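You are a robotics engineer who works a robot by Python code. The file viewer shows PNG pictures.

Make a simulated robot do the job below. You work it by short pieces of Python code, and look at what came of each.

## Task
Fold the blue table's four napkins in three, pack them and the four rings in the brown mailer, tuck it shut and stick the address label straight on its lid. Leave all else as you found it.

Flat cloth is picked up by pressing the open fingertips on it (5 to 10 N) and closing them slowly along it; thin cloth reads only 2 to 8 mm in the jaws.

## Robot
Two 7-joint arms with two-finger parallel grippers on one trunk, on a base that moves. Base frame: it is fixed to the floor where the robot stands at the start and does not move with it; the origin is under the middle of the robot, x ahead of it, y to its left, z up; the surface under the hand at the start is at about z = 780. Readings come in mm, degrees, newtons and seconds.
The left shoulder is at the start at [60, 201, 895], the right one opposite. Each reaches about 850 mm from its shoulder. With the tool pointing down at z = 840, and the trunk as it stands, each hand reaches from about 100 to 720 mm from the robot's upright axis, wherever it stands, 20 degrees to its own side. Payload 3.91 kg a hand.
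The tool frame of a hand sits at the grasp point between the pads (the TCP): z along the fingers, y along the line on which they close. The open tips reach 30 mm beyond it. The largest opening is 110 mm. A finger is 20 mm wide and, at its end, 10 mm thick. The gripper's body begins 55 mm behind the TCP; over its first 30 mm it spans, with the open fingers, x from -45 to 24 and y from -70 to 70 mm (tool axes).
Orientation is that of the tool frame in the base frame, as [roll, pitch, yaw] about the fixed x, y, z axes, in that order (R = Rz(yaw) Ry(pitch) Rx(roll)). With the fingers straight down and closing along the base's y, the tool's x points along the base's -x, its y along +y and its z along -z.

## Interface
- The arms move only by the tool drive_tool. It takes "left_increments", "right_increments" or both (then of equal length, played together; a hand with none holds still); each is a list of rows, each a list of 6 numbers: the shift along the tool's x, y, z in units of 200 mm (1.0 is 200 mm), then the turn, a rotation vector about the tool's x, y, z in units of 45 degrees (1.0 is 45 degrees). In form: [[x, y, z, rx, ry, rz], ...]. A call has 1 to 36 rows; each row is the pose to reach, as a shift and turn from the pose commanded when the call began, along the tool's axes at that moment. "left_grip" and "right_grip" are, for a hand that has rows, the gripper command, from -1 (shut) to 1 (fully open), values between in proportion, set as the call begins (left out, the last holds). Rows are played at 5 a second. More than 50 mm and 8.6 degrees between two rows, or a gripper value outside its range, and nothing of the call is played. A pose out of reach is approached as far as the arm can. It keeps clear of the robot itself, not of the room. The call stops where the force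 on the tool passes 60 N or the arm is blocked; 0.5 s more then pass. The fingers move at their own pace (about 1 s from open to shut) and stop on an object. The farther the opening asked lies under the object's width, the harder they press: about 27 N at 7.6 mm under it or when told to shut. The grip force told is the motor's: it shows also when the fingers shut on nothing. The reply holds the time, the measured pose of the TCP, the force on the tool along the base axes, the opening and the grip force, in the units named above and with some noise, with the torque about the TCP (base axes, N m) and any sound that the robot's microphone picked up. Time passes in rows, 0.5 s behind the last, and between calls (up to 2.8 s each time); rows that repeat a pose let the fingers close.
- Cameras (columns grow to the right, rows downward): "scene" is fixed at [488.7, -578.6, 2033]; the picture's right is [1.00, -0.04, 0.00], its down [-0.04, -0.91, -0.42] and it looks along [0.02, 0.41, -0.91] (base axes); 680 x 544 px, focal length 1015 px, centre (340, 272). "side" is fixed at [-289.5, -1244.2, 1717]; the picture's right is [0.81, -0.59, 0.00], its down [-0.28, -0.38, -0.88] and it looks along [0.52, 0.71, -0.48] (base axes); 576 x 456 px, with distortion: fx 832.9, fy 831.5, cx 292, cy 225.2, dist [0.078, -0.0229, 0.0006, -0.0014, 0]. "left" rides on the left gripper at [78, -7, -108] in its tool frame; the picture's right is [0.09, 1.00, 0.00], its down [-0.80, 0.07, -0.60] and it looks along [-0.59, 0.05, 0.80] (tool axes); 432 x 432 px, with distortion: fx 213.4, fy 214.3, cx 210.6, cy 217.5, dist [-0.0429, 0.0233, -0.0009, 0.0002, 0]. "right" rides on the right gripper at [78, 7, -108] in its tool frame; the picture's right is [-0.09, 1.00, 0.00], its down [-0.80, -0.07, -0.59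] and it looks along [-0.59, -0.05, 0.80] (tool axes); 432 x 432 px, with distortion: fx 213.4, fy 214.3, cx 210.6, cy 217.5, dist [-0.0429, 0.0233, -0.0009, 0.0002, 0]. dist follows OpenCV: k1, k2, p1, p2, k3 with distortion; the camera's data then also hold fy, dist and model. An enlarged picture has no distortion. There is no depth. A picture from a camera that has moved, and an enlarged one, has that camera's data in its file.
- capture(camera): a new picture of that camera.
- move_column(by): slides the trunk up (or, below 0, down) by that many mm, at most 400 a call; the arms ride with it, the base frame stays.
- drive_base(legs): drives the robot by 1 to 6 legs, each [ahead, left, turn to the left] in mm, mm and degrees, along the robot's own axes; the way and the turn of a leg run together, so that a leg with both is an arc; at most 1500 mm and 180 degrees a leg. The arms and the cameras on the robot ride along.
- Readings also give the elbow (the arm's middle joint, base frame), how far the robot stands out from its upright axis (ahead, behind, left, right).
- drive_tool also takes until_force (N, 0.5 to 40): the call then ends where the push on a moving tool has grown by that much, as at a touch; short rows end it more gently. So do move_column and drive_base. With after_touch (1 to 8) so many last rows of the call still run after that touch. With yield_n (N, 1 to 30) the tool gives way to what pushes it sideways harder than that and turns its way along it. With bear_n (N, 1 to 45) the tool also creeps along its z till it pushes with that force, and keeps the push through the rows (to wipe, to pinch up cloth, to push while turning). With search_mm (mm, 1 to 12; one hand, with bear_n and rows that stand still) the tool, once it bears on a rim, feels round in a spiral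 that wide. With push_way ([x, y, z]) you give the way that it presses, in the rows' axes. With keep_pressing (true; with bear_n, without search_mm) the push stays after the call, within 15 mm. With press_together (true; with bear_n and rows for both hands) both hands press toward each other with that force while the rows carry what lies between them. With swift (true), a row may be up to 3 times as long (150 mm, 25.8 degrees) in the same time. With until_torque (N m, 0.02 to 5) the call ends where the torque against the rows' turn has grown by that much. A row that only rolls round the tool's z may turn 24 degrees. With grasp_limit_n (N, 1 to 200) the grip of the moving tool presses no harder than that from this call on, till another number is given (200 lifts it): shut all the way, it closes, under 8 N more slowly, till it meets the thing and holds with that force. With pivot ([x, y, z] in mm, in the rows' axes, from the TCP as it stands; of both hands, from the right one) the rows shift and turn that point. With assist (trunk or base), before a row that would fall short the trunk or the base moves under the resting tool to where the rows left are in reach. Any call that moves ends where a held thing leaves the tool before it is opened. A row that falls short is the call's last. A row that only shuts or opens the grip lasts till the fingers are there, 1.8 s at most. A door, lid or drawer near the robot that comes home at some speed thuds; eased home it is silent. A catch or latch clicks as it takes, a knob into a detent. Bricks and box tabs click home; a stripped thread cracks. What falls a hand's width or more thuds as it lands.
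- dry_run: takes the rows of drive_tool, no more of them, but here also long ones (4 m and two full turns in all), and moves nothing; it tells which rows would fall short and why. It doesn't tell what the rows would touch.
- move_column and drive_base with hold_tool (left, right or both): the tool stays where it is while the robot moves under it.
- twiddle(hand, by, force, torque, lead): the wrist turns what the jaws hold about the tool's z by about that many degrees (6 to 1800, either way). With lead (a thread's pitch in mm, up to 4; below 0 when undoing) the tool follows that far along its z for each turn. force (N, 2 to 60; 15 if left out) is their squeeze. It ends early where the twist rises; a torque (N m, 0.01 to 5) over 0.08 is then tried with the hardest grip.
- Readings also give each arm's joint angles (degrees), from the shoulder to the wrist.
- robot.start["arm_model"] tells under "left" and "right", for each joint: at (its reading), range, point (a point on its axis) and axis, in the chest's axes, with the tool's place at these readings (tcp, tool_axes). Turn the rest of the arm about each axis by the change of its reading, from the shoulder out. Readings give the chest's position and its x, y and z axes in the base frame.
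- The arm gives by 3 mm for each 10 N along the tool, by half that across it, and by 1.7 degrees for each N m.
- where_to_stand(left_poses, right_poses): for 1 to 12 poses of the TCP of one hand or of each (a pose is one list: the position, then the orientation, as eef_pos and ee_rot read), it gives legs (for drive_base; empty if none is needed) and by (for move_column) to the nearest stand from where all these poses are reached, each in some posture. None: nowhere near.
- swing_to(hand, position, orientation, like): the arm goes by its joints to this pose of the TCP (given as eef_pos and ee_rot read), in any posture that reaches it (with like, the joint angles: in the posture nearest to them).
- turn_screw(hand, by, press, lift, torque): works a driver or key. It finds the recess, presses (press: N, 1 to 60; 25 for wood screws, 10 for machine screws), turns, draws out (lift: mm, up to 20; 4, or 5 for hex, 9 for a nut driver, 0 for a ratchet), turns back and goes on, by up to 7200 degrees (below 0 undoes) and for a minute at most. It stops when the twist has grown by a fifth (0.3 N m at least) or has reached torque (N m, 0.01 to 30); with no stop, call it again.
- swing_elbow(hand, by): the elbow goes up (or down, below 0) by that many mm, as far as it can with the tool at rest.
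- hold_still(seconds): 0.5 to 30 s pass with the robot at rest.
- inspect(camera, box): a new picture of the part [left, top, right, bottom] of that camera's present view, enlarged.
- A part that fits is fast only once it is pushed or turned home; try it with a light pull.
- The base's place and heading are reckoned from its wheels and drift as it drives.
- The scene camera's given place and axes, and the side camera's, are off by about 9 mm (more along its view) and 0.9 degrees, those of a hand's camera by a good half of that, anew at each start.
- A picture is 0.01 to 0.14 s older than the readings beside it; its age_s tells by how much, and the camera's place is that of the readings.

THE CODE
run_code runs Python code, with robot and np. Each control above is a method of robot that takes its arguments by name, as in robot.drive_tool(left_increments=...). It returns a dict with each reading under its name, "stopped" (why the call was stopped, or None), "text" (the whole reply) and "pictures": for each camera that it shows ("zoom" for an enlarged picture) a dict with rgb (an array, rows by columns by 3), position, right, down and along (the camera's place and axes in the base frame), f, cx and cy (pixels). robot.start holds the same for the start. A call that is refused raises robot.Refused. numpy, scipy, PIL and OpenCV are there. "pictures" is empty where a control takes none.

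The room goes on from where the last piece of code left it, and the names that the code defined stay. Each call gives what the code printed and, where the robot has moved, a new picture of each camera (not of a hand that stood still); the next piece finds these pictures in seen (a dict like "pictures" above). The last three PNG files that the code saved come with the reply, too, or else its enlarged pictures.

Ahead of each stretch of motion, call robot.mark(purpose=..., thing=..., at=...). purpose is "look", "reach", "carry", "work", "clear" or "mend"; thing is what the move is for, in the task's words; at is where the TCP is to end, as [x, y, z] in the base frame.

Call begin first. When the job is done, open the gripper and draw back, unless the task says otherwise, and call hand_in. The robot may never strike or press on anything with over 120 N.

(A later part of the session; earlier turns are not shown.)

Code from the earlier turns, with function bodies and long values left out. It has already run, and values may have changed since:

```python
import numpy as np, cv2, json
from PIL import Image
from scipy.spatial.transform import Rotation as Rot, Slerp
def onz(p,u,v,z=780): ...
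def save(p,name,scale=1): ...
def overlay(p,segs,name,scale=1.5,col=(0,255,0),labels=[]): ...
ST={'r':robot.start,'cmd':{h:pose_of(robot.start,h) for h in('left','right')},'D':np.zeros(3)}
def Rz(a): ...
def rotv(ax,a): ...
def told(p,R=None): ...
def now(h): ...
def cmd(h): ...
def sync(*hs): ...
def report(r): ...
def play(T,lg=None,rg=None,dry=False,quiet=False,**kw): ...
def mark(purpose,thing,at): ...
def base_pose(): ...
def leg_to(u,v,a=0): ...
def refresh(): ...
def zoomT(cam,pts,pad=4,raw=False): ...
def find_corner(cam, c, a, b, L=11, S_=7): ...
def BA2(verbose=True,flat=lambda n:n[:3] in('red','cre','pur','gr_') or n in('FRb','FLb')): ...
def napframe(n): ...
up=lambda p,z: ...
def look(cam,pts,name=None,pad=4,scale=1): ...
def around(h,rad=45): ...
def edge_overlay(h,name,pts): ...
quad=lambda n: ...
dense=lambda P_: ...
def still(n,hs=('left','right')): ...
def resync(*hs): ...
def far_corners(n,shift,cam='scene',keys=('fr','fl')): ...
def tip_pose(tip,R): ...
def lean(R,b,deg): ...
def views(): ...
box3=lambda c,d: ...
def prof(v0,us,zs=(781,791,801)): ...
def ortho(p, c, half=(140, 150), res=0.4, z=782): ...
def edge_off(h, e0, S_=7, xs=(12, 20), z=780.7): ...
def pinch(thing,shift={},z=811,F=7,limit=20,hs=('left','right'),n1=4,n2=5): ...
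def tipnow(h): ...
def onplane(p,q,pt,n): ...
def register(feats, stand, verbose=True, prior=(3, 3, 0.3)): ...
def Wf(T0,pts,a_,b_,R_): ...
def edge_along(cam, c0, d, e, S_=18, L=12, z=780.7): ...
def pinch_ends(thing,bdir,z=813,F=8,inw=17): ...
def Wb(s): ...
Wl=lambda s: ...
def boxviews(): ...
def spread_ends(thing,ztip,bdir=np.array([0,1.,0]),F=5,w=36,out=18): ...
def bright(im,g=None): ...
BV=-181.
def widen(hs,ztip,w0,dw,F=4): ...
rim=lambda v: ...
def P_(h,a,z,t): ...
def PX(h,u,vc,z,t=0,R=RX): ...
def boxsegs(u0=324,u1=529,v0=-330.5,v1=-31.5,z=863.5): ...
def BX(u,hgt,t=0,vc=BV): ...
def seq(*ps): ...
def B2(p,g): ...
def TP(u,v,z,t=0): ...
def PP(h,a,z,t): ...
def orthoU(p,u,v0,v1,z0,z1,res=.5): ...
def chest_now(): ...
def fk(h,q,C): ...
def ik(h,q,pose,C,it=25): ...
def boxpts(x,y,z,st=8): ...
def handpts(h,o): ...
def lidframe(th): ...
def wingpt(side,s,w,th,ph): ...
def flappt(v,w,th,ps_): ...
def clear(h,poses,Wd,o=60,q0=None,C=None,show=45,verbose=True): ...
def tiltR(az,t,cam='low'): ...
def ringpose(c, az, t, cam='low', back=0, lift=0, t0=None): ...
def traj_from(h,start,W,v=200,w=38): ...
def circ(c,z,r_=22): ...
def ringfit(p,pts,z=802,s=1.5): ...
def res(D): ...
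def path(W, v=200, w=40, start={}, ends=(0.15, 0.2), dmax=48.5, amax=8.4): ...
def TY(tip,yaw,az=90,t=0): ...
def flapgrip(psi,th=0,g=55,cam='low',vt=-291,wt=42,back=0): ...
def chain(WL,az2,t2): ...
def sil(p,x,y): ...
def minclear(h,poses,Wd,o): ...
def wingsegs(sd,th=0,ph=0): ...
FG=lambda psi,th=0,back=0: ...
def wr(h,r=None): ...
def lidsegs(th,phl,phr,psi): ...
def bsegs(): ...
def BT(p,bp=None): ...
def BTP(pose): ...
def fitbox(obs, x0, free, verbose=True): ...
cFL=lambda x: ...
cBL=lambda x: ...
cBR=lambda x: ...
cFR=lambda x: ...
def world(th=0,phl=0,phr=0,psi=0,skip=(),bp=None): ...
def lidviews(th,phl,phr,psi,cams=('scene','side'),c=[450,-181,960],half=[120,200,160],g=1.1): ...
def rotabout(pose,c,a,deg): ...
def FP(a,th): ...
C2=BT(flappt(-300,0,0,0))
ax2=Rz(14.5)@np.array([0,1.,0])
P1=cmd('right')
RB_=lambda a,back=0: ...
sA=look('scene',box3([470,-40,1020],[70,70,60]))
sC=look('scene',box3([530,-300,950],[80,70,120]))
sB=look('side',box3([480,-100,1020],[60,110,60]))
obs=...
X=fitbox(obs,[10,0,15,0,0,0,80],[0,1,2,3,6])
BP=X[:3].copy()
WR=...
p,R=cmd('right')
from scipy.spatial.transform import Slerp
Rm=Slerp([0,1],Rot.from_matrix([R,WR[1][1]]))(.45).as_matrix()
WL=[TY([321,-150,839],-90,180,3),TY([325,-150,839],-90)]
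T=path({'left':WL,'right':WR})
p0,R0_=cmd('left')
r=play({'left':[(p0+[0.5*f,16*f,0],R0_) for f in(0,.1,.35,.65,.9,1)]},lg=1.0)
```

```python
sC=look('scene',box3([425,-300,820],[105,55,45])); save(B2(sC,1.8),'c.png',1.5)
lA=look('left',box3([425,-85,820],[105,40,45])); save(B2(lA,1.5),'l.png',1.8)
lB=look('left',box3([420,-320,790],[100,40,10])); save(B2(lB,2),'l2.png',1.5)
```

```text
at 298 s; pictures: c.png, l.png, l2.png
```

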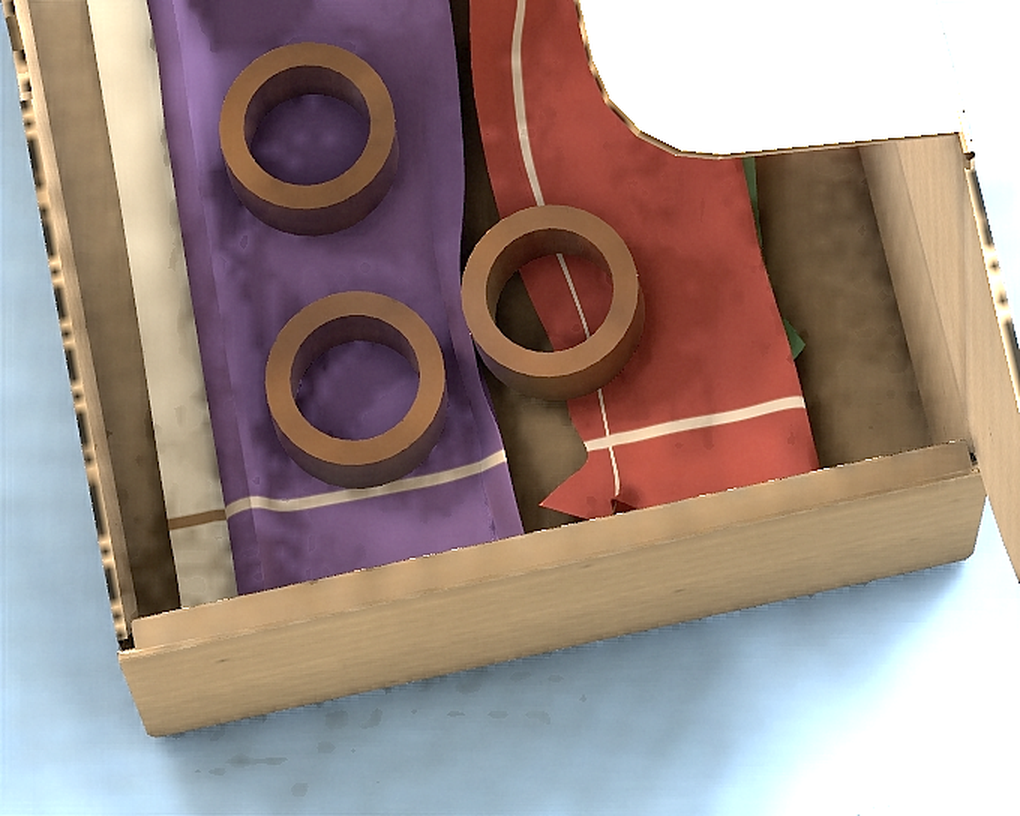

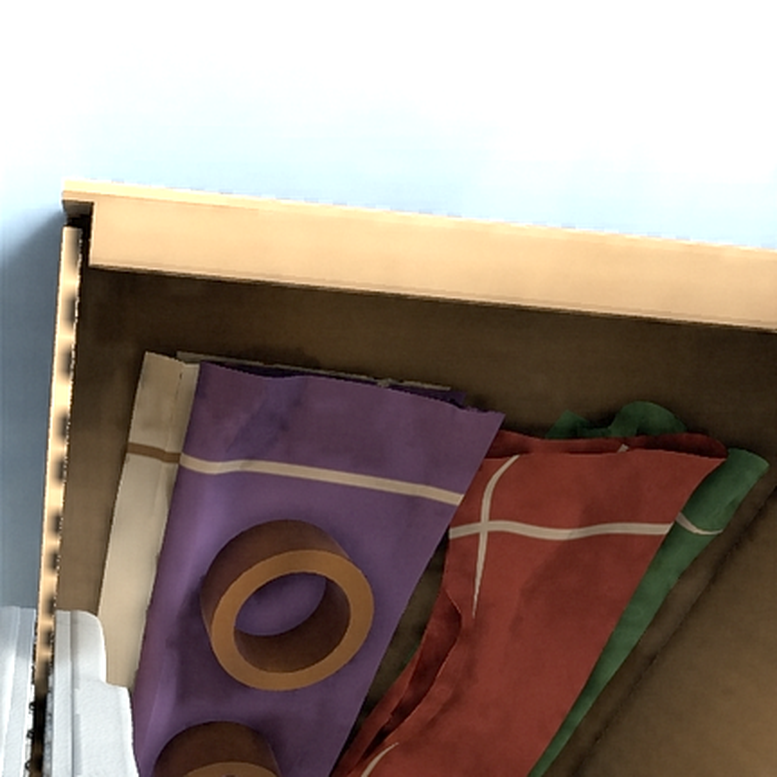

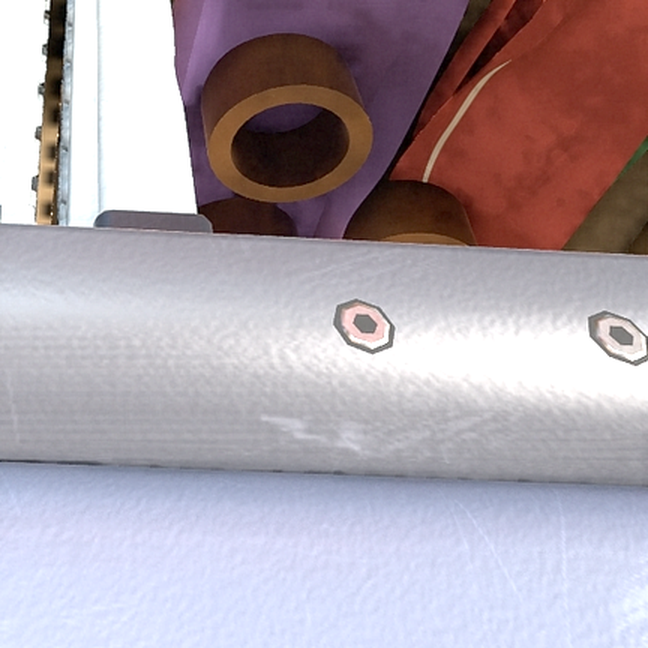

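```python
print(onz(sC,119/1.5,653/1.5,863.5),onz(sC,984/1.5,469/1.5,863.5),onz(lA,63/1.8,182/1.8,863.5),'purple stripe',onz(sC,370/1.5,483/1.5,793),'cream edge',onz(sC,168/1.5,522/1.5,788),'left ends',onz(lA,300/1.8,370/1.8,790),onz(lA,650/1.8,403/1.8,790))
def wingpose(side,ph,th,tilt,sg_=105,wg=54,back=0,bp=None,lead=0,lat=0):
    # anchor (sg_,wg) on the wing; tilt: the fingers' angle from the vertical in the wing's plane
    s=1 if side=='left' else -1
    A=wingpt(side,sg_,wg,th,ph); H,es,en=lidframe(th); p=np.radians(ph+lead)
    ew=np.array([0,s,0])*np.cos(p)+en*np.sin(p); n=np.cross(es,ew)
    up_=np.array([0,0,1.])-n*n[2]; up_/=np.linalg.norm(up_); out=ew-(ew@up_)*up_; out/=np.linalg.norm(out)
    t=np.radians(tilt); z=-(up_*np.cos(t)+out*np.sin(t)); x=out*np.cos(t)-up_*np.sin(t); R=np.c_[x,np.cross(z,x),z]
    pose=tip_pose(A+(12-back)*z,R); bp=BP if bp is None else bp
    return BT(pose[0],bp),Rz(bp[2])@pose[1]
C0=chest_now()
def wingseq(t0=58,t1=80,thB=36,ph1=93):
    S=[(0,4.4,t0,45),(0,4.4,t0,20),(0,4.4,t0,0)]+[(ph,4.4,t0,0) for ph in np.linspace(0,ph1,13)[1:]]+[(ph1,4.4+(thB-4.4)*f,t0+(t1-t0)*f,0) for f in np.linspace(0,1,7)[1:]]
    return S
S=wingseq()
for du,dz in((-90,0),(-130,0),(-130,80)):
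    print('base',du,dz); Cc=(C0[0]+[du,-7,dz],C0[1])
    for h in('left','right'):
        q=np.array(ST['r'][h+'_joint angles'],float); p0,R0_=cmd(h); st=(p0+[du,-7,dz],R0_)
        pre=path({h:[wingpose(h,0,4.4,58,back=45)]},start={h:st})[h]
        for ps_ in pre: q,e=ik(h,q,ps_,Cc)
        clear(h,[wingpose(h,a,b,c,back=d) for a,b,c,d in S],lambda i:world(S[i][1],S[i][0],S[i][0],68,skip=('wing '+h,'R1','R2','R3','R4')),4,q,Cc,show=30)
```

```text
[ 324.2 -349.1  863.5] [ 528.1 -350.8  863.5] [323.8 -50.7 863.5] purple stripe [ 388.4 -302.8  793. ] cream edge [ 338.  -300.1  788. ] left ends [383.9 -80.1 790. ] [473.9 -80.9 790. ]
base -90 0
left 21 rows ikerr 0.2 q end [-50, 20, -28, 141, -149, 58, 159] qmin [-57, 3, -33, 50, -149, 7, -102] qmax [20, 39, 14, 141, 43, 96, 159] elbow [  80.   45. 1224.] 
     [('camera', 'box', 14, 20), ('body', 'flap', 29, 20)]
right 21 rows ikerr 0.2 q end [-83, 37, -68, 142, 22, -48, 5] qmin [-96, 4, -89, 53, 13, -48, -115] qmax [-1, 40, -36, 142, 59, 106, 5] elbow [  37. -288. 1219.] 
     [('camera', 'box', 14, 20), ('body', 'flap', 29, 20)]
base -130 0
left 21 rows ikerr 0.2 q end [-77, 45, -69, 134, 12, -44, 17] qmin [-84, 10, -78, 33, -3, -44, -97] qmax [20, 49, 17, 134, 38, 101, 17] elbow [  21. -117. 1200.] 
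     [('camera', 'box', 14, 20), ('body', 'flap', 29, 20)]
right 21 rows ikerr 0.2 q end [-60, 28, -45, 135, 26, -51, -11] qmin [-83, 13, -86, 36, 26, -51, -110] qmax [3, 48, -34, 135, 64, 109, -11] elbow [  51. -356. 1223.] 
     [('camera', 'box', 14, 20), ('body', 'flap', 29, 20)]
base -130 80
left 21 rows ikerr 0.2 q end [23, 50, 44, 135, 16, -85, -51] qmin [21, 21, 19, 45, 16, -85, -106] qmax [39, 50, 55, 135, 64, 92, -51] elbow [ 200.  193. 1147.] 
     [('camera', 'box', 14, 20), ('body', 'flap', 29, 20)]
right 21 rows ikerr 15.4 q end [-79, 113, -95, 136, 164, 54, -75] qmin [-79, 21, -95, 48, 61, 11, -149] qmax [3, 113, -35, 136, 164, 102, -75] elbow [ 25. -51. 957.] 
     [('camera', 'box', 14, 20), ('body', 'flap', 29, 20)]
at 298 s; pictures: none, as the robot has not moved
```

```python
def wingseq2(b=28,thB=38,ph1=93,follow=1):
    S=[(0,4.4,b+4.4,0)]+[(ph,4.4,b+4.4*np.sin(np.radians(ph)),0) for ph in np.linspace(0,ph1,13)[1:]]+[(ph1,4.4+(thB-4.4)*f,b+4.4+follow*(thB-4.4)*f,0) for f in np.linspace(0,1,7)[1:]]
    S[0]=(0,4.4,b,0); return S
for du,dz in((-70,0),(-130,0),(-130,-100),(-100,-100)):
  for b,sg_ in((30,76),):
    print('base',du,dz,b,sg_); Cc=(C0[0]+[du,-7,dz],C0[1]); S=wingseq2(b)
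    for h in('left','right'):
        q=np.array(ST['r'][h+'_joint angles'],float); p0,R0_=cmd(h); st=(p0+[du,-7,dz],R0_)
        pre=path({h:[wingpose(h,0,4.4,b,sg_,50,back=45)]},start={h:st})[h]
        for ps_ in pre: q,e=ik(h,q,ps_,Cc)
        PS=[wingpose(h,a,t_,c,sg_,50) for a,t_,c,d in S]
        clear(h,PS,lambda i:world(S[i][1],S[i][0],S[i][0],68,skip=('wing '+h,'R1','R2','R3','R4')),4,q,Cc,show=30)
        QQ=[]
        for ps_ in PS: q,e=ik(h,q,ps_,Cc); QQ.append(q)
        print('      max step',np.abs(np.diff(QQ,axis=0)).max(0).round(), 'j6',[int(x[5]) for x in QQ[::3]])
```

```text
base -70 0 30 76
left 19 rows ikerr 0.2 q end [-35, 15, -11, 138, -137, 46, 143] qmin [-38, 9, -13, 66, -137, 31, -91] qmax [8, 31, 13, 138, 5, 80, 143] elbow [  96.   85. 1219.] 
     [('camera', 'box', 5, 18), ('finger', 'box', 15, 18), ('link', 'flap', 19, 12), ('body', 'flap', 28, 12)]
      max step [ 5.  4.  2.  7. 20.  8. 20.] j6 [79, 61, 45, 38, 44, 31, 45]
right 19 rows ikerr 0.2 q end [-85, 33, -72, 139, 22, -31, 1] qmin [-94, 17, -88, 68, 16, -31, -108] qmax [-22, 37, -42, 139, 33, 85, 1] elbow [  47. -309. 1225.] 
     [('camera', 'box', 5, 18), ('finger', 'box', 15, 18), ('link', 'flap', 19, 12), ('body', 'flap', 28, 12)]
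      max step [ 8.  6.  7.  7.  4. 13. 11.] j6 [84, 66, 48, 37, 37, 6, -30]
base -130 0 30 76
left 19 rows ikerr 0.2 q end [-47, 24, -31, 127, -145, 36, 153] qmin [-61, 19, -48, 46, -145, 16, -89] qmax [7, 44, 15, 127, 2, 87, 153] elbow [  60.   33. 1220.] 
     [('camera', 'box', 5, 18), ('finger', 'box', 15, 18), ('link', 'flap', 19, 12), ('body', 'flap', 28, 12)]
      max step [10.  5. 11.  9. 37. 10. 39.] j6 [87, 66, 49, 39, 41, 17, 36]
right 19 rows ikerr 0.2 q end [-60, 28, -48, 128, 29, -33, -16] qmin [-78, 27, -83, 48, 29, -33, -105] qmax [-15, 47, -42, 128, 44, 92, -15] elbow [  51. -358. 1223.] 
     [('camera', 'box', 5, 18), ('finger', 'box', 15, 18), ('link', 'flap', 19, 12), ('body', 'flap', 28, 12)]
      max step [ 8.  6. 12.  8.  8. 15.  9.] j6 [92, 72, 55, 43, 43, 9, -32]
base -130 -100 30 76
left 19 rows ikerr 0.2 q end [-43, 9, -19, 119, -110, 32, 110] qmin [-43, 9, -19, 15, -110, 31, -84] qmax [1, 51, 12, 119, 1, 111, 110] elbow [   4.   99. 1121.] 
     [('camera', 'box', 5, 18), ('finger', 'box', 15, 18), ('link', 'flap', 19, 12), ('body', 'flap', 28, 12)]
      max step [ 4.  9.  3. 17. 20. 12. 21.] j6 [110, 83, 66, 57, 60, 38, 31]
right 19 rows ikerr 0.2 q end [-40, 8, -16, 120, -109, 34, 109] qmin [-40, 7, -16, 20, -109, 33, -84] qmax [2, 47, 13, 120, 2, 108, 109] elbow [   9. -470. 1120.] 
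     [('camera', 'box', 5, 18), ('finger', 'box', 15, 18), ('link', 'flap', 19, 12), ('body', 'flap', 28, 12)]
      max step [ 4.  8.  2. 14. 19. 10. 19.] j6 [107, 82, 65, 57, 60, 39, 33]
base -100 -100 30 76
left 19 rows ikerr 0.2 q end [-34, 4, -6, 124, -108, 36, 108] qmin [-35, 4, -6, 35, -108, 35, -84] qmax [3, 39, 14, 124, 2, 101, 108] elbow [  16.  121. 1117.] 
     [('camera', 'box', 5, 18), ('finger', 'box', 15, 18), ('link', 'flap', 19, 12), ('body', 'flap', 28, 12)]
      max step [ 4.  6.  2. 10. 18.  8. 18.] j6 [101, 79, 64, 57, 61, 41, 36]
right 19 rows ikerr 0.2 q end [-102, 36, -95, 124, 9, -5, 10] qmin [-103, 20, -97, 38, 7, -5, -96] qmax [-16, 40, -40, 124, 36, 104, 10] elbow [ -41. -299. 1119.] 
     [('camera', 'box', 5, 18), ('finger', 'box', 15, 18), ('link', 'flap', 19, 12), ('body', 'flap', 28, 12)]
      max step [ 7.  5.  5.  9.  4. 11. 11.] j6 [104, 84, 66, 55, 54, 26, -5]
at 298 s; pictures: none, as the robot has not moved
```

```python
def cubesegs(h,c=(89,-122),hw=(17,17,17)):
    p,R=now(h); cy=-7 if h=='left' else 7; a=np.array([-.59,0,.8]); b=np.array([.8,0,.59]); y=np.array([0,1.,0]); C_=np.array([c[0],cy*1.1,c[1]])
    V={(i,j,k):p+R@(C_+i*hw[0]*a+j*hw[1]*b+k*hw[2]*y) for i in(-1,1) for j in(-1,1) for k in(-1,1)}
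    return [(V[u],V[w]) for u in V for w in V if u<w and sum(x!=y_ for x,y_ in zip(u,w))==1]
ims=[]
for cam,h in(('side','left'),('side','right'),('right','left')):
    p,R=now(h); z=look(cam,box3(p+R@[70,0,-110],[45,45,45])); overlay(B2(z,1.8),cubesegs(h),'t.png',scale=1.1); ims.append(Image.open('t.png').copy())
M=Image.new('RGB',(1750,502)); x=0
for im in ims: M.paste(im,(x,0)); x+=im.width
M.save('m.png')
```

```text
at 298 s; pictures: t.png, m.png
```

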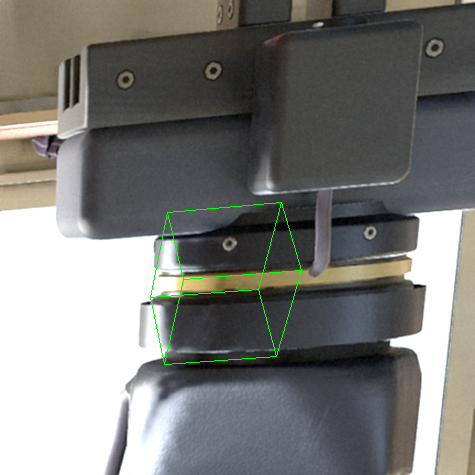

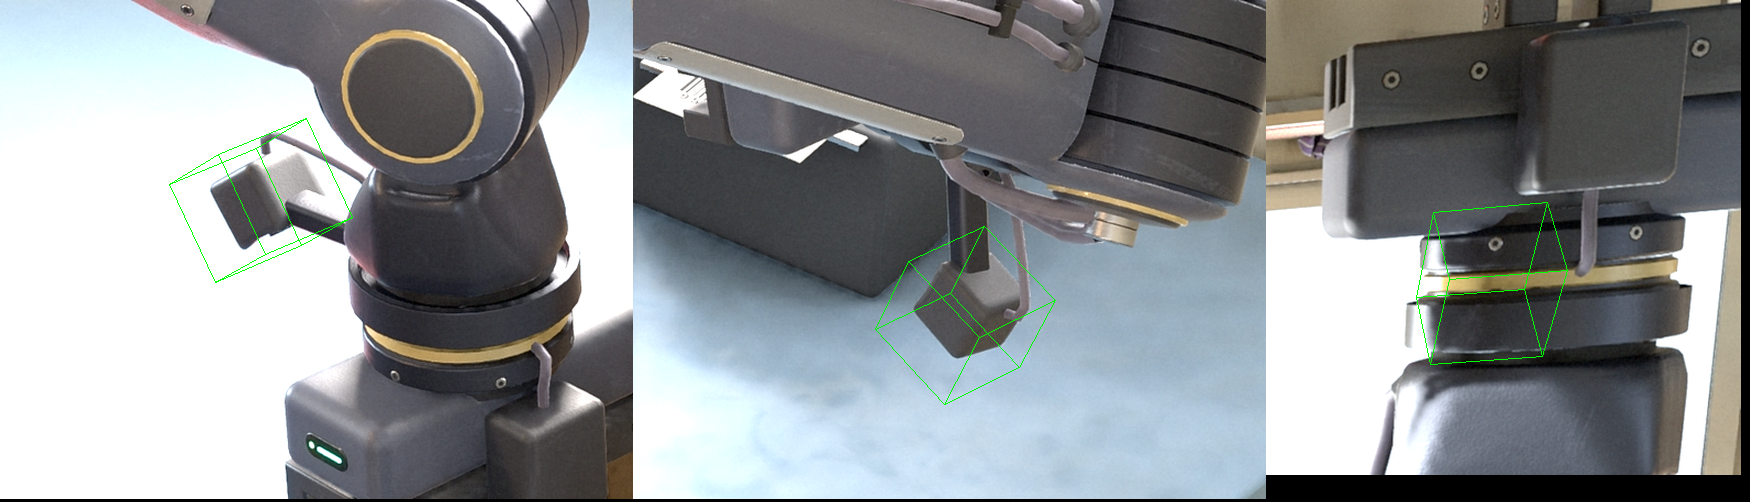

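```python
_hp0=handpts
def handpts(h,o):
    D=_hp0(h,o); cy=-7.7 if h=='left' else 7.7; a=np.array([-.59,0,.8]); b=np.array([.8,0,.59]); G=boxpts((-13,13),(-13,13),(-13,13),5)
    D['camera']=np.vstack([np.array([86,cy,-121])+G[:,:1]*a+G[:,1:2]*b+G[:,2:]*np.array([0,1.,0]),np.vstack([np.linspace([24,cy*k,-92+dz],[80,cy*k,-118+dz],14) for k in(0,2) for dz in(-6,6)])])
    D['link']=D['link']*[40/42,40/42,1]; return D
HPl=handpts('left',4)
def handclear(pose,W,HP=HPl):
    return min((W[n].query(v@pose[1].T+pose[0])[0].min(),k,n) for k,v in HP.items() for n in W)
for th in(42,46,50,54):
    W=world(th,93,93,68,skip=('wing left','wing right','R1','R2','R3','R4','dispenser')); best=[]
    for s_ in(76,84,92,100,108):
        for w_ in(46,52):
            for t in range(62,86,3): best.append((handclear(wingpose('left',93,th,t,s_,w_),W),s_,w_,t))
    best.sort(reverse=True); print(th,[(round(b[0][0]),b[0][1],b[0][2])+b[1:] for b in best[:4]])
```

```text
42 [(21, 'body', 'flap', 108, 52, 83), (21, 'camera', 'box', 100, 52, 83), (21, 'body', 'flap', 100, 52, 80), (20, 'body', 'flap', 92, 52, 77)]
46 [(16, 'body', 'box', 100, 52, 83), (15, 'camera', 'box', 92, 46, 80), (14, 'finger', 'box', 92, 52, 80), (14, 'body', 'flap', 100, 46, 83)]
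50 [(9, 'link', 'flap', 92, 46, 80), (9, 'body', 'box', 100, 52, 83), (8, 'camera', 'box', 92, 46, 83), (7, 'body', 'flap', 100, 46, 83)]
54 [(4, 'body', 'flap', 100, 46, 83), (3, 'link', 'flap', 100, 52, 80), (3, 'finger', 'box', 92, 52, 71), (3, 'body', 'flap', 92, 46, 74)]
at 298 s; pictures: none, as the robot has not moved
```

```python
def wingseq3(b=32,thB=45,ph1=93,th0=4.4):
    S=[(ph,th0,b+th0*np.sin(np.radians(ph))) for ph in np.linspace(0,ph1,13)]+[(ph1,th0+(thB-th0)*f,b+th0+(thB-th0)*f) for f in np.linspace(0,1,8)[1:]]
    return S
S=wingseq3(); SG,WG=92,50
for du,dz in((-115,-100),(-130,-120),(-115,-140)):
    print('base',du,dz); Cc=(C0[0]+[du,-7,dz],C0[1])
    for h in('left','right'):
        q=np.array(ST['r'][h+'_joint angles'],float); p0,R0_=cmd(h); st=(p0+[du,-7,dz],R0_)
        pre=path({h:[wingpose(h,0,4.4,32,SG,WG,lat=0,back=50)]},start={h:st})[h]
        for ps_ in pre: q,e=ik(h,q,ps_,Cc)
        print('   pre',q.round(),round(e,1))
        PS=[wingpose(h,a,t_,c,SG,WG) for a,t_,c in S]
        clear(h,PS,lambda i:world(S[i][1],S[i][0],S[i][0],68,skip=('wing '+h,'R1','R2','R3','R4')),4,q,Cc,show=25)
        QQ=[]
        for ps_ in PS: q,e=ik(h,q,ps_,Cc); QQ.append(q)
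        print('      max step',np.abs(np.diff(QQ,axis=0)).max(0).round(), 'j6',[int(x[5]) for x in QQ[::3]])
```

```text
base -115 -100
   pre [  1.  46.  16.  13.   0. 115. -83.] 17.4
left 20 rows ikerr 0.2 q end [-34, 7, -6, 129, -130, 43, 129] qmin [-35, 4, -6, 21, -130, 35, -83] qmax [3, 46, 16, 129, 2, 109, 129] elbow [  12.  114. 1118.] 
     [('body', 'flap', 15, 12), ('finger', 'box', 17, 19), ('link', 'flap', 18, 12), ('camera', 'box', 20, 19), ('body', 'box', 22, 19)]
      max step [ 4.  8.  2. 14. 19. 10. 19.] j6 [108, 82, 65, 57, 61, 40, 37]
   pre [  2.  44.  16.  15.  -0. 115. -82.] 13.7
right 20 rows ikerr 0.1 q end [-31, 6, -4, 130, -128, 44, 128] qmin [-32, 3, -4, 26, -128, 37, -82] qmax [5, 43, 16, 130, 2, 107, 128] elbow [  17. -483. 1117.] 
     [('body', 'flap', 15, 12), ('finger', 'box', 17, 19), ('link', 'flap', 18, 12), ('camera', 'box', 20, 19), ('body', 'box', 22, 19)]
      max step [ 4.  7.  2. 13. 18. 10. 18.] j6 [106, 81, 65, 57, 62, 42, 38]
base -130 -120
   pre [  0.  44.  16.  16.   0. 111. -82.] 39.8
left 20 rows ikerr 15.2 q end [-38, 7, -11, 124, -126, 40, 124] qmin [-39, 5, -11, 14, -126, 35, -82] qmax [0, 48, 15, 124, 1, 111, 124] elbow [  -4.  112. 1099.] 
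     [('body', 'flap', 15, 12), ('finger', 'box', 17, 19), ('link', 'flap', 18, 12), ('camera', 'box', 20, 19), ('body', 'box', 22, 19)]
      max step [ 4.  8.  2. 16. 19. 11. 19.] j6 [111, 88, 70, 61, 64, 42, 35]
   pre [  1.  45.  16.  12.  -0. 114. -81.] 32.7
right 20 rows ikerr 8.4 q end [-35, 6, -8, 125, -125, 41, 123] qmin [-36, 4, -8, 10, -125, 36, -81] qmax [2, 50, 15, 125, 1, 114, 123] elbow [   0. -481. 1098.] 
     [('body', 'flap', 15, 12), ('finger', 'box', 17, 19), ('link', 'flap', 18, 12), ('camera', 'box', 20, 19), ('body', 'box', 22, 19)]
      max step [ 4.  7.  2. 14. 18. 10. 18.] j6 [114, 87, 69, 61, 64, 43, 36]
base -115 -140
   pre [ -0.  42.  17.  15.   0. 113. -80.] 40.3
left 20 rows ikerr 14.6 q end [-35, 2, -5, 124, -119, 40, 116] qmin [-35, 1, -5, 14, -119, 37, -80] qmax [0, 46, 15, 124, 1, 113, 116] elbow [  -8.  127. 1075.] 
     [('body', 'flap', 15, 12), ('finger', 'box', 17, 19), ('link', 'flap', 18, 12), ('camera', 'box', 20, 19), ('body', 'box', 22, 19)]
      max step [ 4.  8.  2. 16. 17. 11. 17.] j6 [113, 90, 72, 64, 68, 46, 37]
   pre [  1.  41.  17.  17.  -0. 113. -80.] 36.9
right 20 rows ikerr 11.0 q end [-32, 1, -2, 125, -118, 42, 115] qmin [-33, 1, -2, 15, -118, 39, -80] qmax [1, 45, 16, 125, 1, 113, 115] elbow [  -4. -495. 1074.] 
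     [('body', 'flap', 15, 12), ('finger', 'box', 17, 19), ('link', 'flap', 18, 12), ('camera', 'box', 20, 19), ('body', 'box', 22, 19)]
      max step [ 4.  7.  2. 13. 17. 10. 17.] j6 [113, 89, 72, 64, 68, 47, 38]
at 298 s; pictures: none, as the robot has not moved
```

```python
S=wingseq3(34,44.5)
def wingpre(h,out,b=34,bp=None): 
    p,R=wingpose(h,0,4.4,b,SG,WG,bp=bp); s=1 if h=='left' else -1; return (p+[0,s*out,0],R)
for du,dz in((-100,-70),(-105,-80),(-90,-90)):
    print('base',du,dz); Cc=(C0[0]+[du,-7,dz],C0[1])
    for h in('left','right'):
        q=np.array(ST['r'][h+'_joint angles'],float); p0,R0_=cmd(h); st=(p0+[du,-7,dz],R0_)
        pre=path({h:[wingpre(h,52)]},start={h:st})[h]
        for ps_ in pre: q,e=ik(h,q,ps_,Cc)
        print('   pre',q.round(),round(e,1))
        PS=[wingpose(h,a,t_,c,SG,WG) for a,t_,c in S]
        q_=clear(h,PS,lambda i:world(S[i][1],S[i][0],S[i][0],68,skip=('wing '+h,'R1','R2','R3','R4')),4,q,Cc,show=20)
        QQ=[]
        for ps_ in PS: q,e=ik(h,q,ps_,Cc); QQ.append(q)
        print('      max step',np.abs(np.diff(QQ,axis=0)).max(0).round(), 'j6',[int(x[5]) for x in QQ[::3]])
```

```text
base -100 -70
   pre [  9.  40.  13.  34.   6. 103. -90.] 0.0
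left 20 rows ikerr 0.1 q end [-33, 9, -7, 135, -138, 50, 139] qmin [-35, 4, -7, 40, -138, 35, -86] qmax [5, 38, 13, 135, 7, 97, 139] elbow [  42.  105. 1149.] 
     [('body', 'flap', 18, 12), ('finger', 'box', 18, 19), ('camera', 'box', 18, 19)]
      max step [ 5.  6.  1. 10. 18.  8. 19.] j6 [97, 74, 57, 48, 54, 37, 41]
   pre [  -8.   41.  -41.   37.   42.  107. -103.] 0.0
right 20 rows ikerr 0.2 q end [-96, 36, -85, 135, 17, -31, 5] qmin [-103, 18, -97, 43, 14, -31, -100] qmax [-16, 39, -42, 135, 41, 102, 5] elbow [ -18. -294. 1150.] 
     [('body', 'flap', 18, 12), ('finger', 'box', 18, 19), ('camera', 'box', 18, 19)]
      max step [ 8.  6.  6.  9.  5. 13. 11.] j6 [102, 80, 60, 47, 47, 16, -18]
base -105 -80
   pre [  8.  42.  13.  28.   6. 107. -89.] 0.1
left 20 rows ikerr 0.2 q end [-34, 9, -8, 133, -136, 48, 137] qmin [-36, 4, -8, 35, -136, 36, -85] qmax [4, 40, 13, 133, 7, 100, 137] elbow [  32.  107. 1139.] 
     [('body', 'flap', 18, 12), ('finger', 'box', 18, 19), ('camera', 'box', 18, 19)]
      max step [ 5.  6.  2. 11. 18.  9. 18.] j6 [100, 76, 59, 50, 55, 37, 40]
   pre [  -7.   42.  -41.   32.   44.  110. -101.] 0.0
right 20 rows ikerr 0.2 q end [-97, 35, -86, 134, 18, -29, 4] qmin [-103, 19, -97, 38, 15, -29, -98] qmax [-15, 41, -41, 134, 42, 105, 4] elbow [ -27. -299. 1142.] 
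     [('body', 'flap', 18, 12), ('finger', 'box', 18, 19), ('camera', 'box', 18, 19)]
      max step [ 8.  5.  6. 10.  4. 13. 11.] j6 [104, 82, 62, 49, 49, 18, -16]
base -90 -90
   pre [  8.  39.  12.  33.   7. 106. -89.] 0.0
left 20 rows ikerr 0.2 q end [-31, 5, -1, 134, -132, 48, 132] qmin [-32, 1, -1, 39, -132, 38, -85] qmax [4, 37, 12, 134, 8, 100, 132] elbow [  30.  120. 1127.] 
     [('body', 'flap', 18, 12), ('finger', 'box', 18, 19), ('camera', 'box', 18, 19)]
      max step [ 4.  6.  1. 10. 17.  8. 17.] j6 [99, 77, 60, 52, 58, 40, 41]
   pre [  -9.   39.  -41.   36.   42.  110. -101.] 0.0
right 20 rows ikerr 0.2 q end [-104, 41, -95, 135, 8, -25, 17] qmin [-109, 15, -102, 42, 3, -25, -98] qmax [-17, 41, -41, 135, 40, 104, 17] elbow [ -41. -270. 1119.] 
     [('body', 'flap', 18, 12), ('finger', 'box', 18, 19), ('camera', 'box', 18, 19)]
      max step [ 8.  5.  6.  9.  6. 12. 12.] j6 [104, 82, 62, 50, 49, 20, -12]
at 298 s; pictures: none, as the robot has not moved
```

```python
p0,R0_=cmd('left'); mark('mend','mailer',p0+[0,19,0])
r=play({'left':[(p0+[0,19*f,0],R0_) for f in(.08,.3,.6,.87,1)]},quiet=True)
mark('clear','mailer',[440,90,1080])
T=path({'left':[TY([325.5,-115,846],-90),TY([328,-112,885],-90,90,3),TY([400,-5,975],-90,90,18),TY([465,80,1040],-90,90,30)]},v=210); T={'left':[cmd('left')]+T['left']}
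print(minclear('left',T['left'][4:],world(4.4,0,0,68),24))
r=play(T,lg=24,quiet=True)
mark('reach','mailer wings',[360,75,1000])
b=base_pose(); r=robot.drive_base(legs=[leg_to(b[0]-105,BV,0)]); report(r); sync(); print(base_pose())
pr_=wingpre('right',52); tgt=told(pr_[0]+[-25,-45,85],pr_[1])
mark('reach','mailer wings',pr_[0]+[-25,-45,85])
r=robot.swing_to(hand='right',position=[float(x) for x in tgt[0]],orientation=[float(x) for x in Rot.from_matrix(tgt[1]).as_euler('xyz',degrees=True)],like=[10,40,13,32,6,105,-89]); report(r); sync('right')
r=robot.move_column(by=-80); report(r); sync()
lidviews(4.4,0,0,68)
```

```text
[('body', 'flap', 24, 1)]
t 304.6 stopped None base [-33.2, -195.4, 9.7] chest z 895.1
  left [ 364.9   80.3 1066. ] z-ax [-0.01, -0.5, -0.87] F [ 0.3  0.5 -0.4] open 23.8 grip 0.1 elb [  59.  137. 1205.] q [5, 11, -1, 69, 10, 101, -95]
  right [ 374.5 -498.5 1009.7] z-ax [0.18, 0.93, -0.31] F [ 1.  -0.3  0.2] open 26.0 grip 0.1 elb [ 115. -502. 1189.] q [4, 21, -40, 82, 59, 109, -121]
[ -67.3 -186.3    0.1]
t 307.2 stopped None base [-33.3, -195.4, 9.7] chest z 895.4
  left [ 365.1   80.4 1065.9] z-ax [-0.01, -0.5, -0.87] F [ 0.2  0.4 -0.5] open 23.8 grip 0.1 elb [  59.  137. 1206.] q [5, 11, -1, 69, 10, 101, -95]
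  right [ 495.5 -476.1 1055.3] z-ax [0.06, 0.56, -0.83] F [ 0.6 -0.1 -0.3] open 26.0 grip 0.1 elb [ 191. -524. 1132.] q [14, 37, 14, 33, 6, 108, -93]
t 308.8 stopped None base [-33.3, -195.4, 9.7] chest z 815.4
  left [365.1  80.5 987. ] z-ax [-0.01, -0.5, -0.87] F [ 0.4  0.4 -0.7] open 23.8 grip 0.0 elb [  59.  137. 1126.] q [5, 11, -1, 69, 10, 101, -95]
  right [ 494.8 -476.1  975.9] z-ax [0.06, 0.56, -0.83] F [ 0.6 -0.4 -0.3] open 26.0 grip 0.1 elb [ 190. -524. 1053.] q [14, 37, 14, 33, 6, 108, -93]
at 309 s; pictures: scene, right, left, side, scene.png, side.png
```

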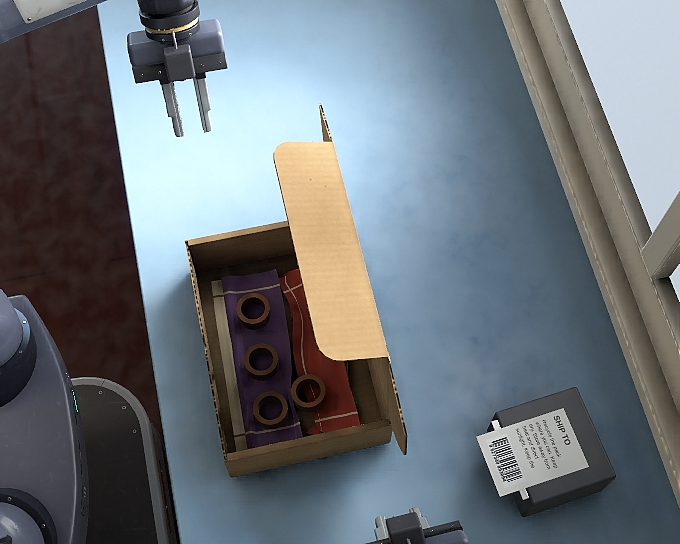

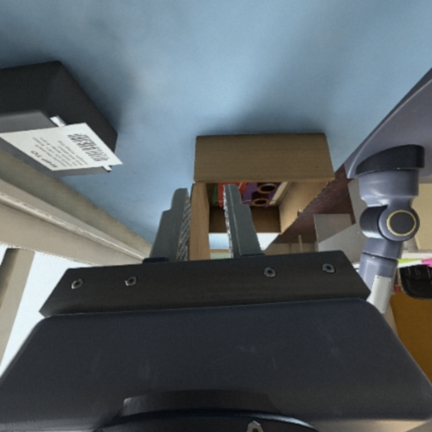

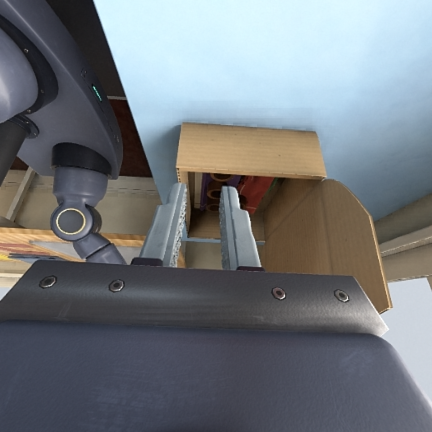

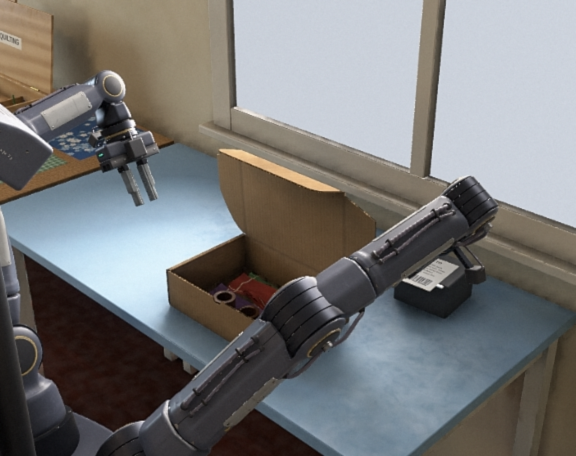

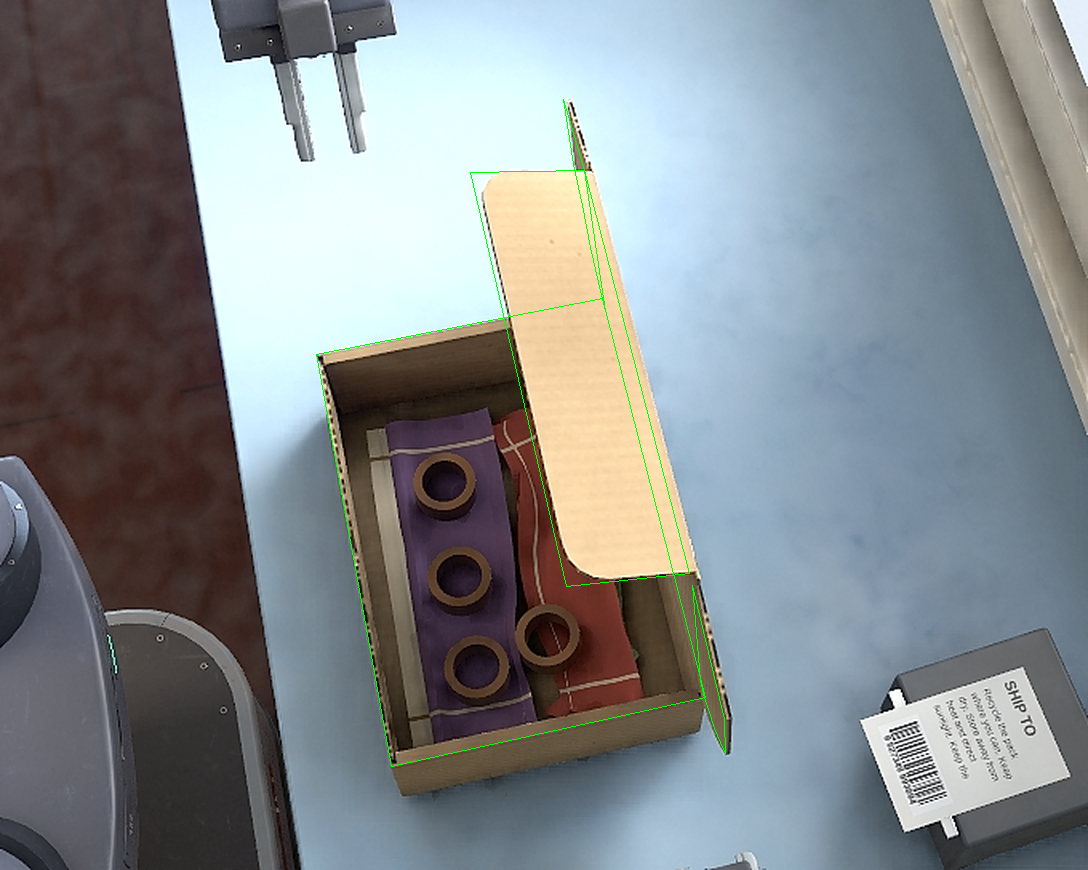

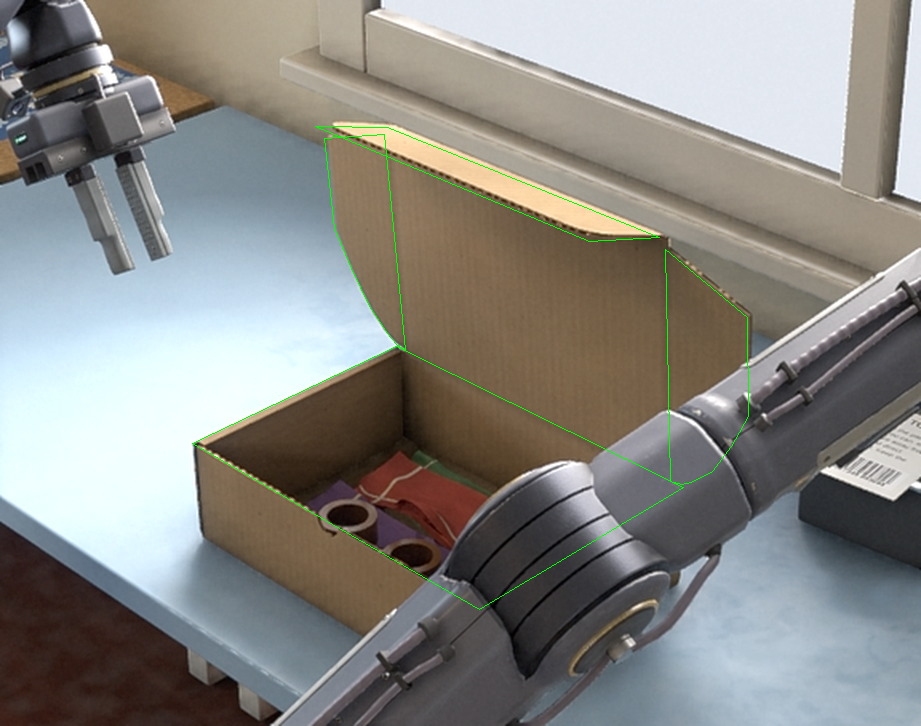

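```python
lA=look('left',box3([426,-31.5,822],[108,3,46])); rA=look('right',box3([426,-330.5,822],[108,3,46]))
def wallsegs(v): P=[BT(x) for x in([324,v,780],[529,v,780],[529,v,863.5],[324,v,863.5])]; return list(zip(P,P[1:]+P[:1]))
save(B2(lA,1.2),'l.png',2); save(B2(rA,2),'r.png',2)
sA=look('scene',box3([426,-181,863],[108,155,3])); save(B2(sA,1.5),'s.png',2)
```

```text
at 309 s; pictures: l.png, r.png, s.png
```

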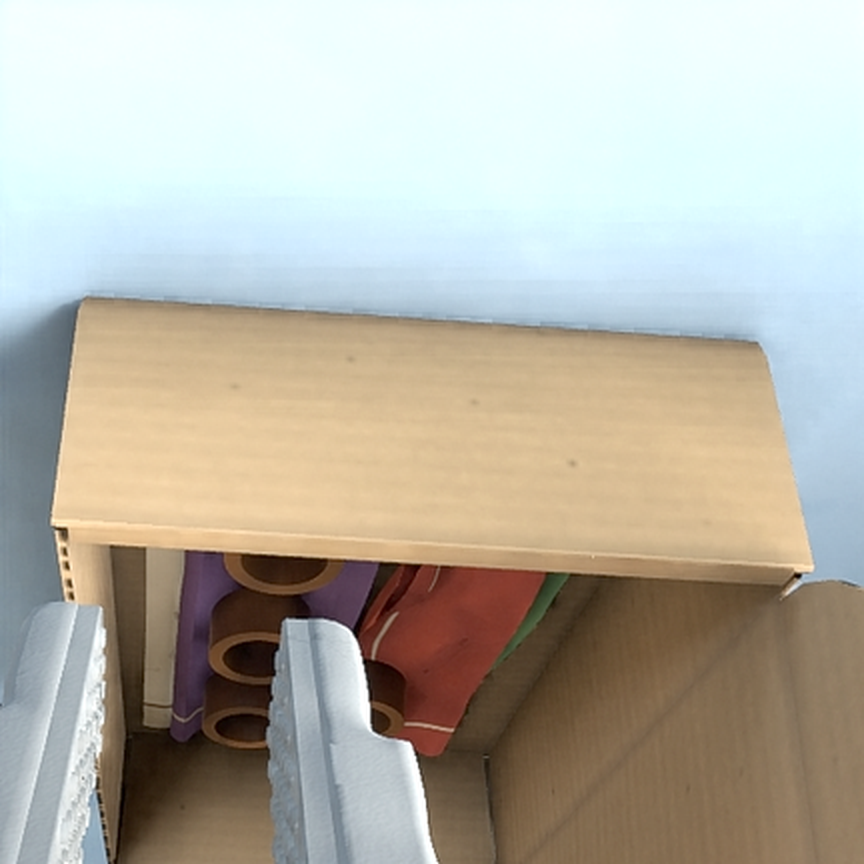

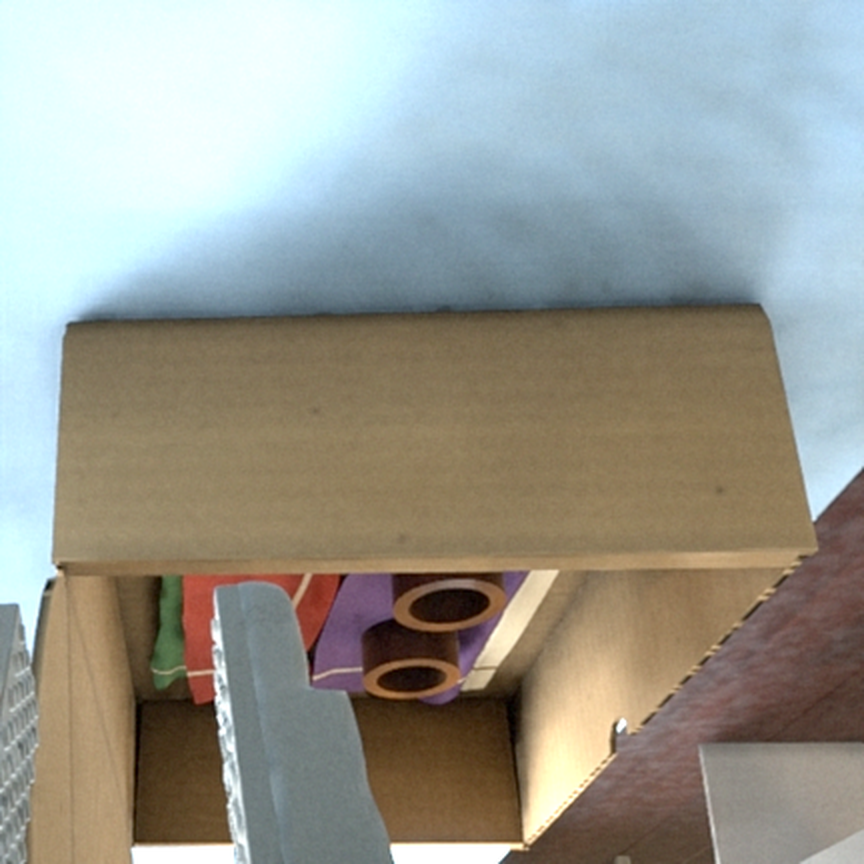

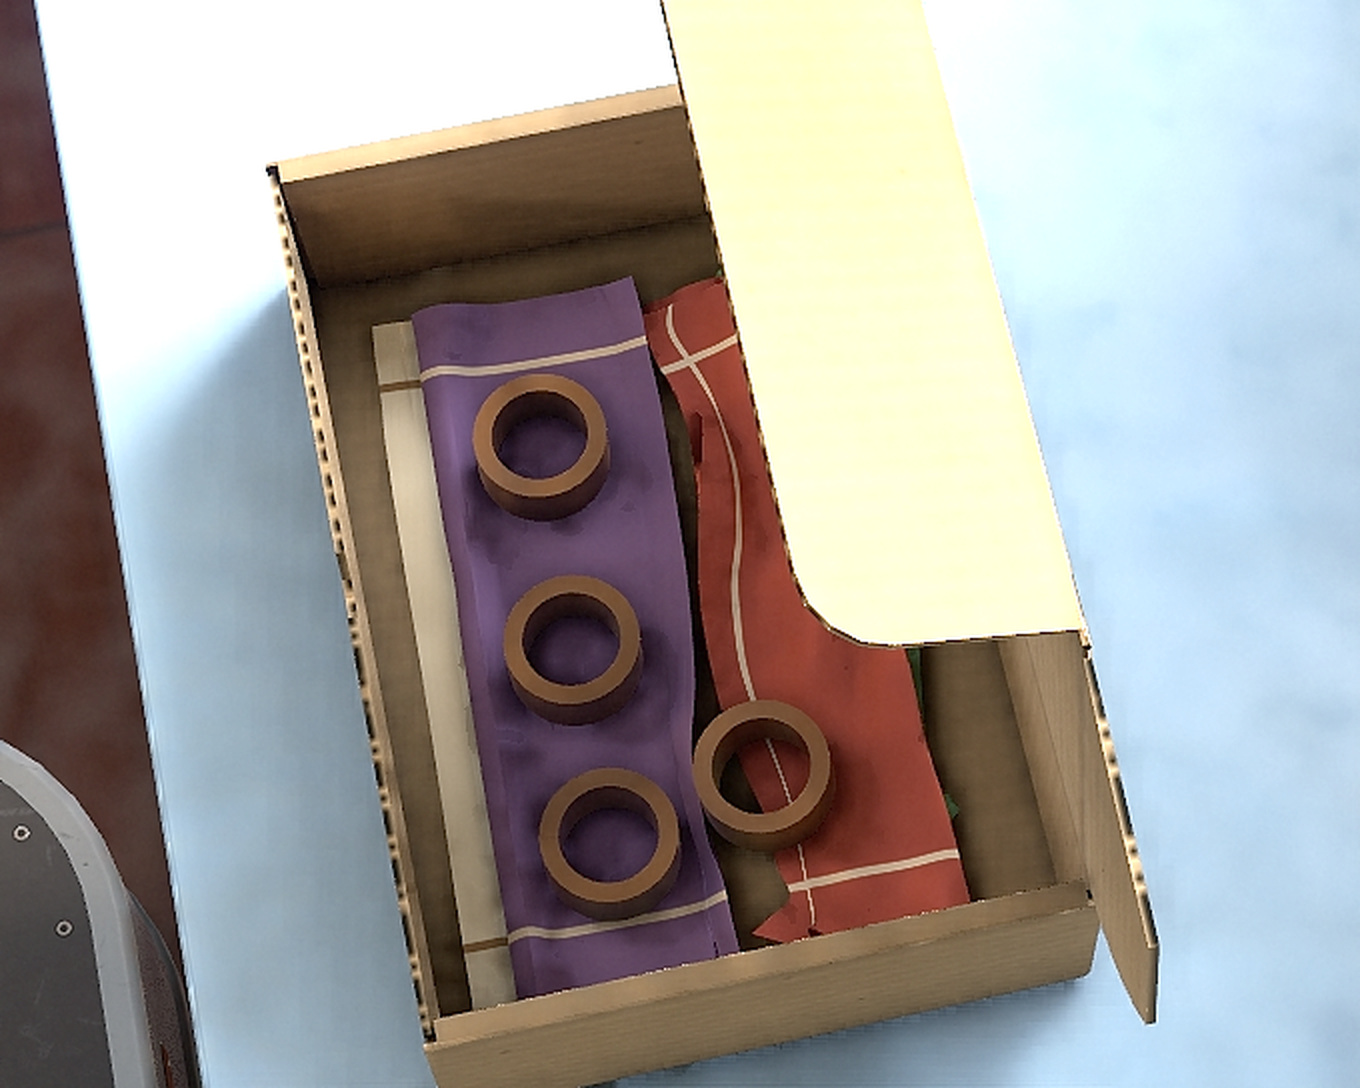

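```python
obsS=[(sA,267/2,165/2,cFL),(sA,424/2,1046/2,cFR),(sA,1097/2,904/2,cBR),(sA,1084/2,629/2,lambda x:flappt(-314.8,0,x[3],x[6])),(sA,1154/2,946/2,lambda x:wingpt('right',166,71,x[3],x[5]))]
XS=fitbox(obsS,[0,0,0,4,0,0,68],[0,1,2,3])
obsH=[(lA,51/2,522/2,cFL),(lA,813/2,569/2,cBL),(rA,53/2,563/2,cBR),(rA,817/2,550/2,cFR),(lA,82/2,297/2,lambda x:[324,-31.5,781]),(lA,761/2,343/2,lambda x:[529,-31.5,781]),(rA,67/2,323/2,lambda x:[529,-330.5,781]),(rA,761/2,304/2,lambda x:[324,-330.5,781])]
XH=fitbox(obsH,XS,[0,1,2]); fitbox(obsH[:2]+obsH[4:6],XS,[0,1,2]); fitbox(obsH[2:4]+obsH[6:],XS,[0,1,2])
for n,q,z in(('purple R stripe',(620,915),793),('cream R stripe',(466,947),788),('red R stripe',(880,868),791),('purple L end',(520,303),795),('cream L',(374,325),788)): print(n,onz(sA,q[0]/2,q[1]/2,z))
```

```text
fit [0.1, -0.7, -0.3, 3.0, 0.0, 0.0, 68.0] res [-0.5, -1.5, -0.4, 0.5, 0.7, -0.6, 0.1, 0.8, 0.1, 0.2]
fit [-0.9, 0.1, -0.6, 3.0, 0.0, 0.0, 68.0] res [0.4, 0.1, -0.9, 0.5, -0.0, -0.4, -1.6, 1.3, -0.3, -0.7, -0.5, 0.0, -0.4, -0.6, 0.3, 0.7]
fit [0.1, 0.2, -0.3, 3.0, 0.0, 0.0, 68.0] res [0.6, 0.4, -0.4, 0.1, -0.1, -0.4, -0.0, -0.5]
fit [-2.6, -0.2, 0.1, 3.0, 0.0, 0.0, 68.0] res [0.2, 0.1, -0.8, 0.6, -0.3, -0.0, 1.0, -0.4]
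purple R stripe [ 388.3 -283.2  793. ]
cream R stripe [ 338.8 -281.3  788. ]
red R stripe [ 472.  -285.7  791. ]
purple L end [396.7 -67.7 795. ]
cream L [347.1 -61.7 788. ]
at 309 s; pictures: none, as the robot has not moved
```

```python
BP=np.array([-.7,0,-.3]); TH0=3.0
def wingpre(h,out,b=34): 
    p,R=wingpose(h,0,TH0,b,SG,WG); s=1 if h=='left' else -1; return (p+[0,s*out,0],R)
WL=[(wingpre('left',62)[0]+[-45,0,4],wingpre('left',62)[1]),wingpre('left',50)]; WR=[(wingpre('right',68)[0]+[-5,0,1],wingpre('right',68)[1]),wingpre('right',50)]
T=path({'left':WL,'right':WR},v=180); Wd=world(TH0,0,0,68)
for h in T: print(minclear(h,T[h],Wd,26))
mark('reach','mailer wings',wingpose('left',0,TH0,34,SG,WG)[0])
r=play(T)
for h in T:
    p=look(h,around(h,55)); overlay(B2(p,1.5),[(BT(a),BT(b)) for a,b in wingsegs(h,TH0,0)],h+'.png',scale=1.4)
```

```text
[('finger', 'wing left', 18, 5)]
[('finger', 'wing right', 19, 6)]
t 310.7 stopped None base [-33.3, -195.4, 9.7] chest z 815.5
  left [523.2  66.3 969. ] z-ax [0.04, -0.56, -0.83] F [ 0.2  0.6 -0.4] open 23.8 grip 0.1 elb [ 223.  121. 1043.] q [5, 42, 1, 26, 14, 109, -91]
  right [ 521.4 -429.6  969. ] z-ax [0.05, 0.56, -0.83] F [ 0.6 -0.2 -0.1] open 26.0 grip 0.0 elb [ 215. -502. 1043.] q [8, 42, 14, 29, 5, 107, -88]
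  > left joints allow a turn about the tool's z of: [80.0, -270.0]
  > right joints allow a turn about the tool's z of: [270.0, -90.0]
at 311 s; pictures: scene, right, left, side, left.png, right.png
```

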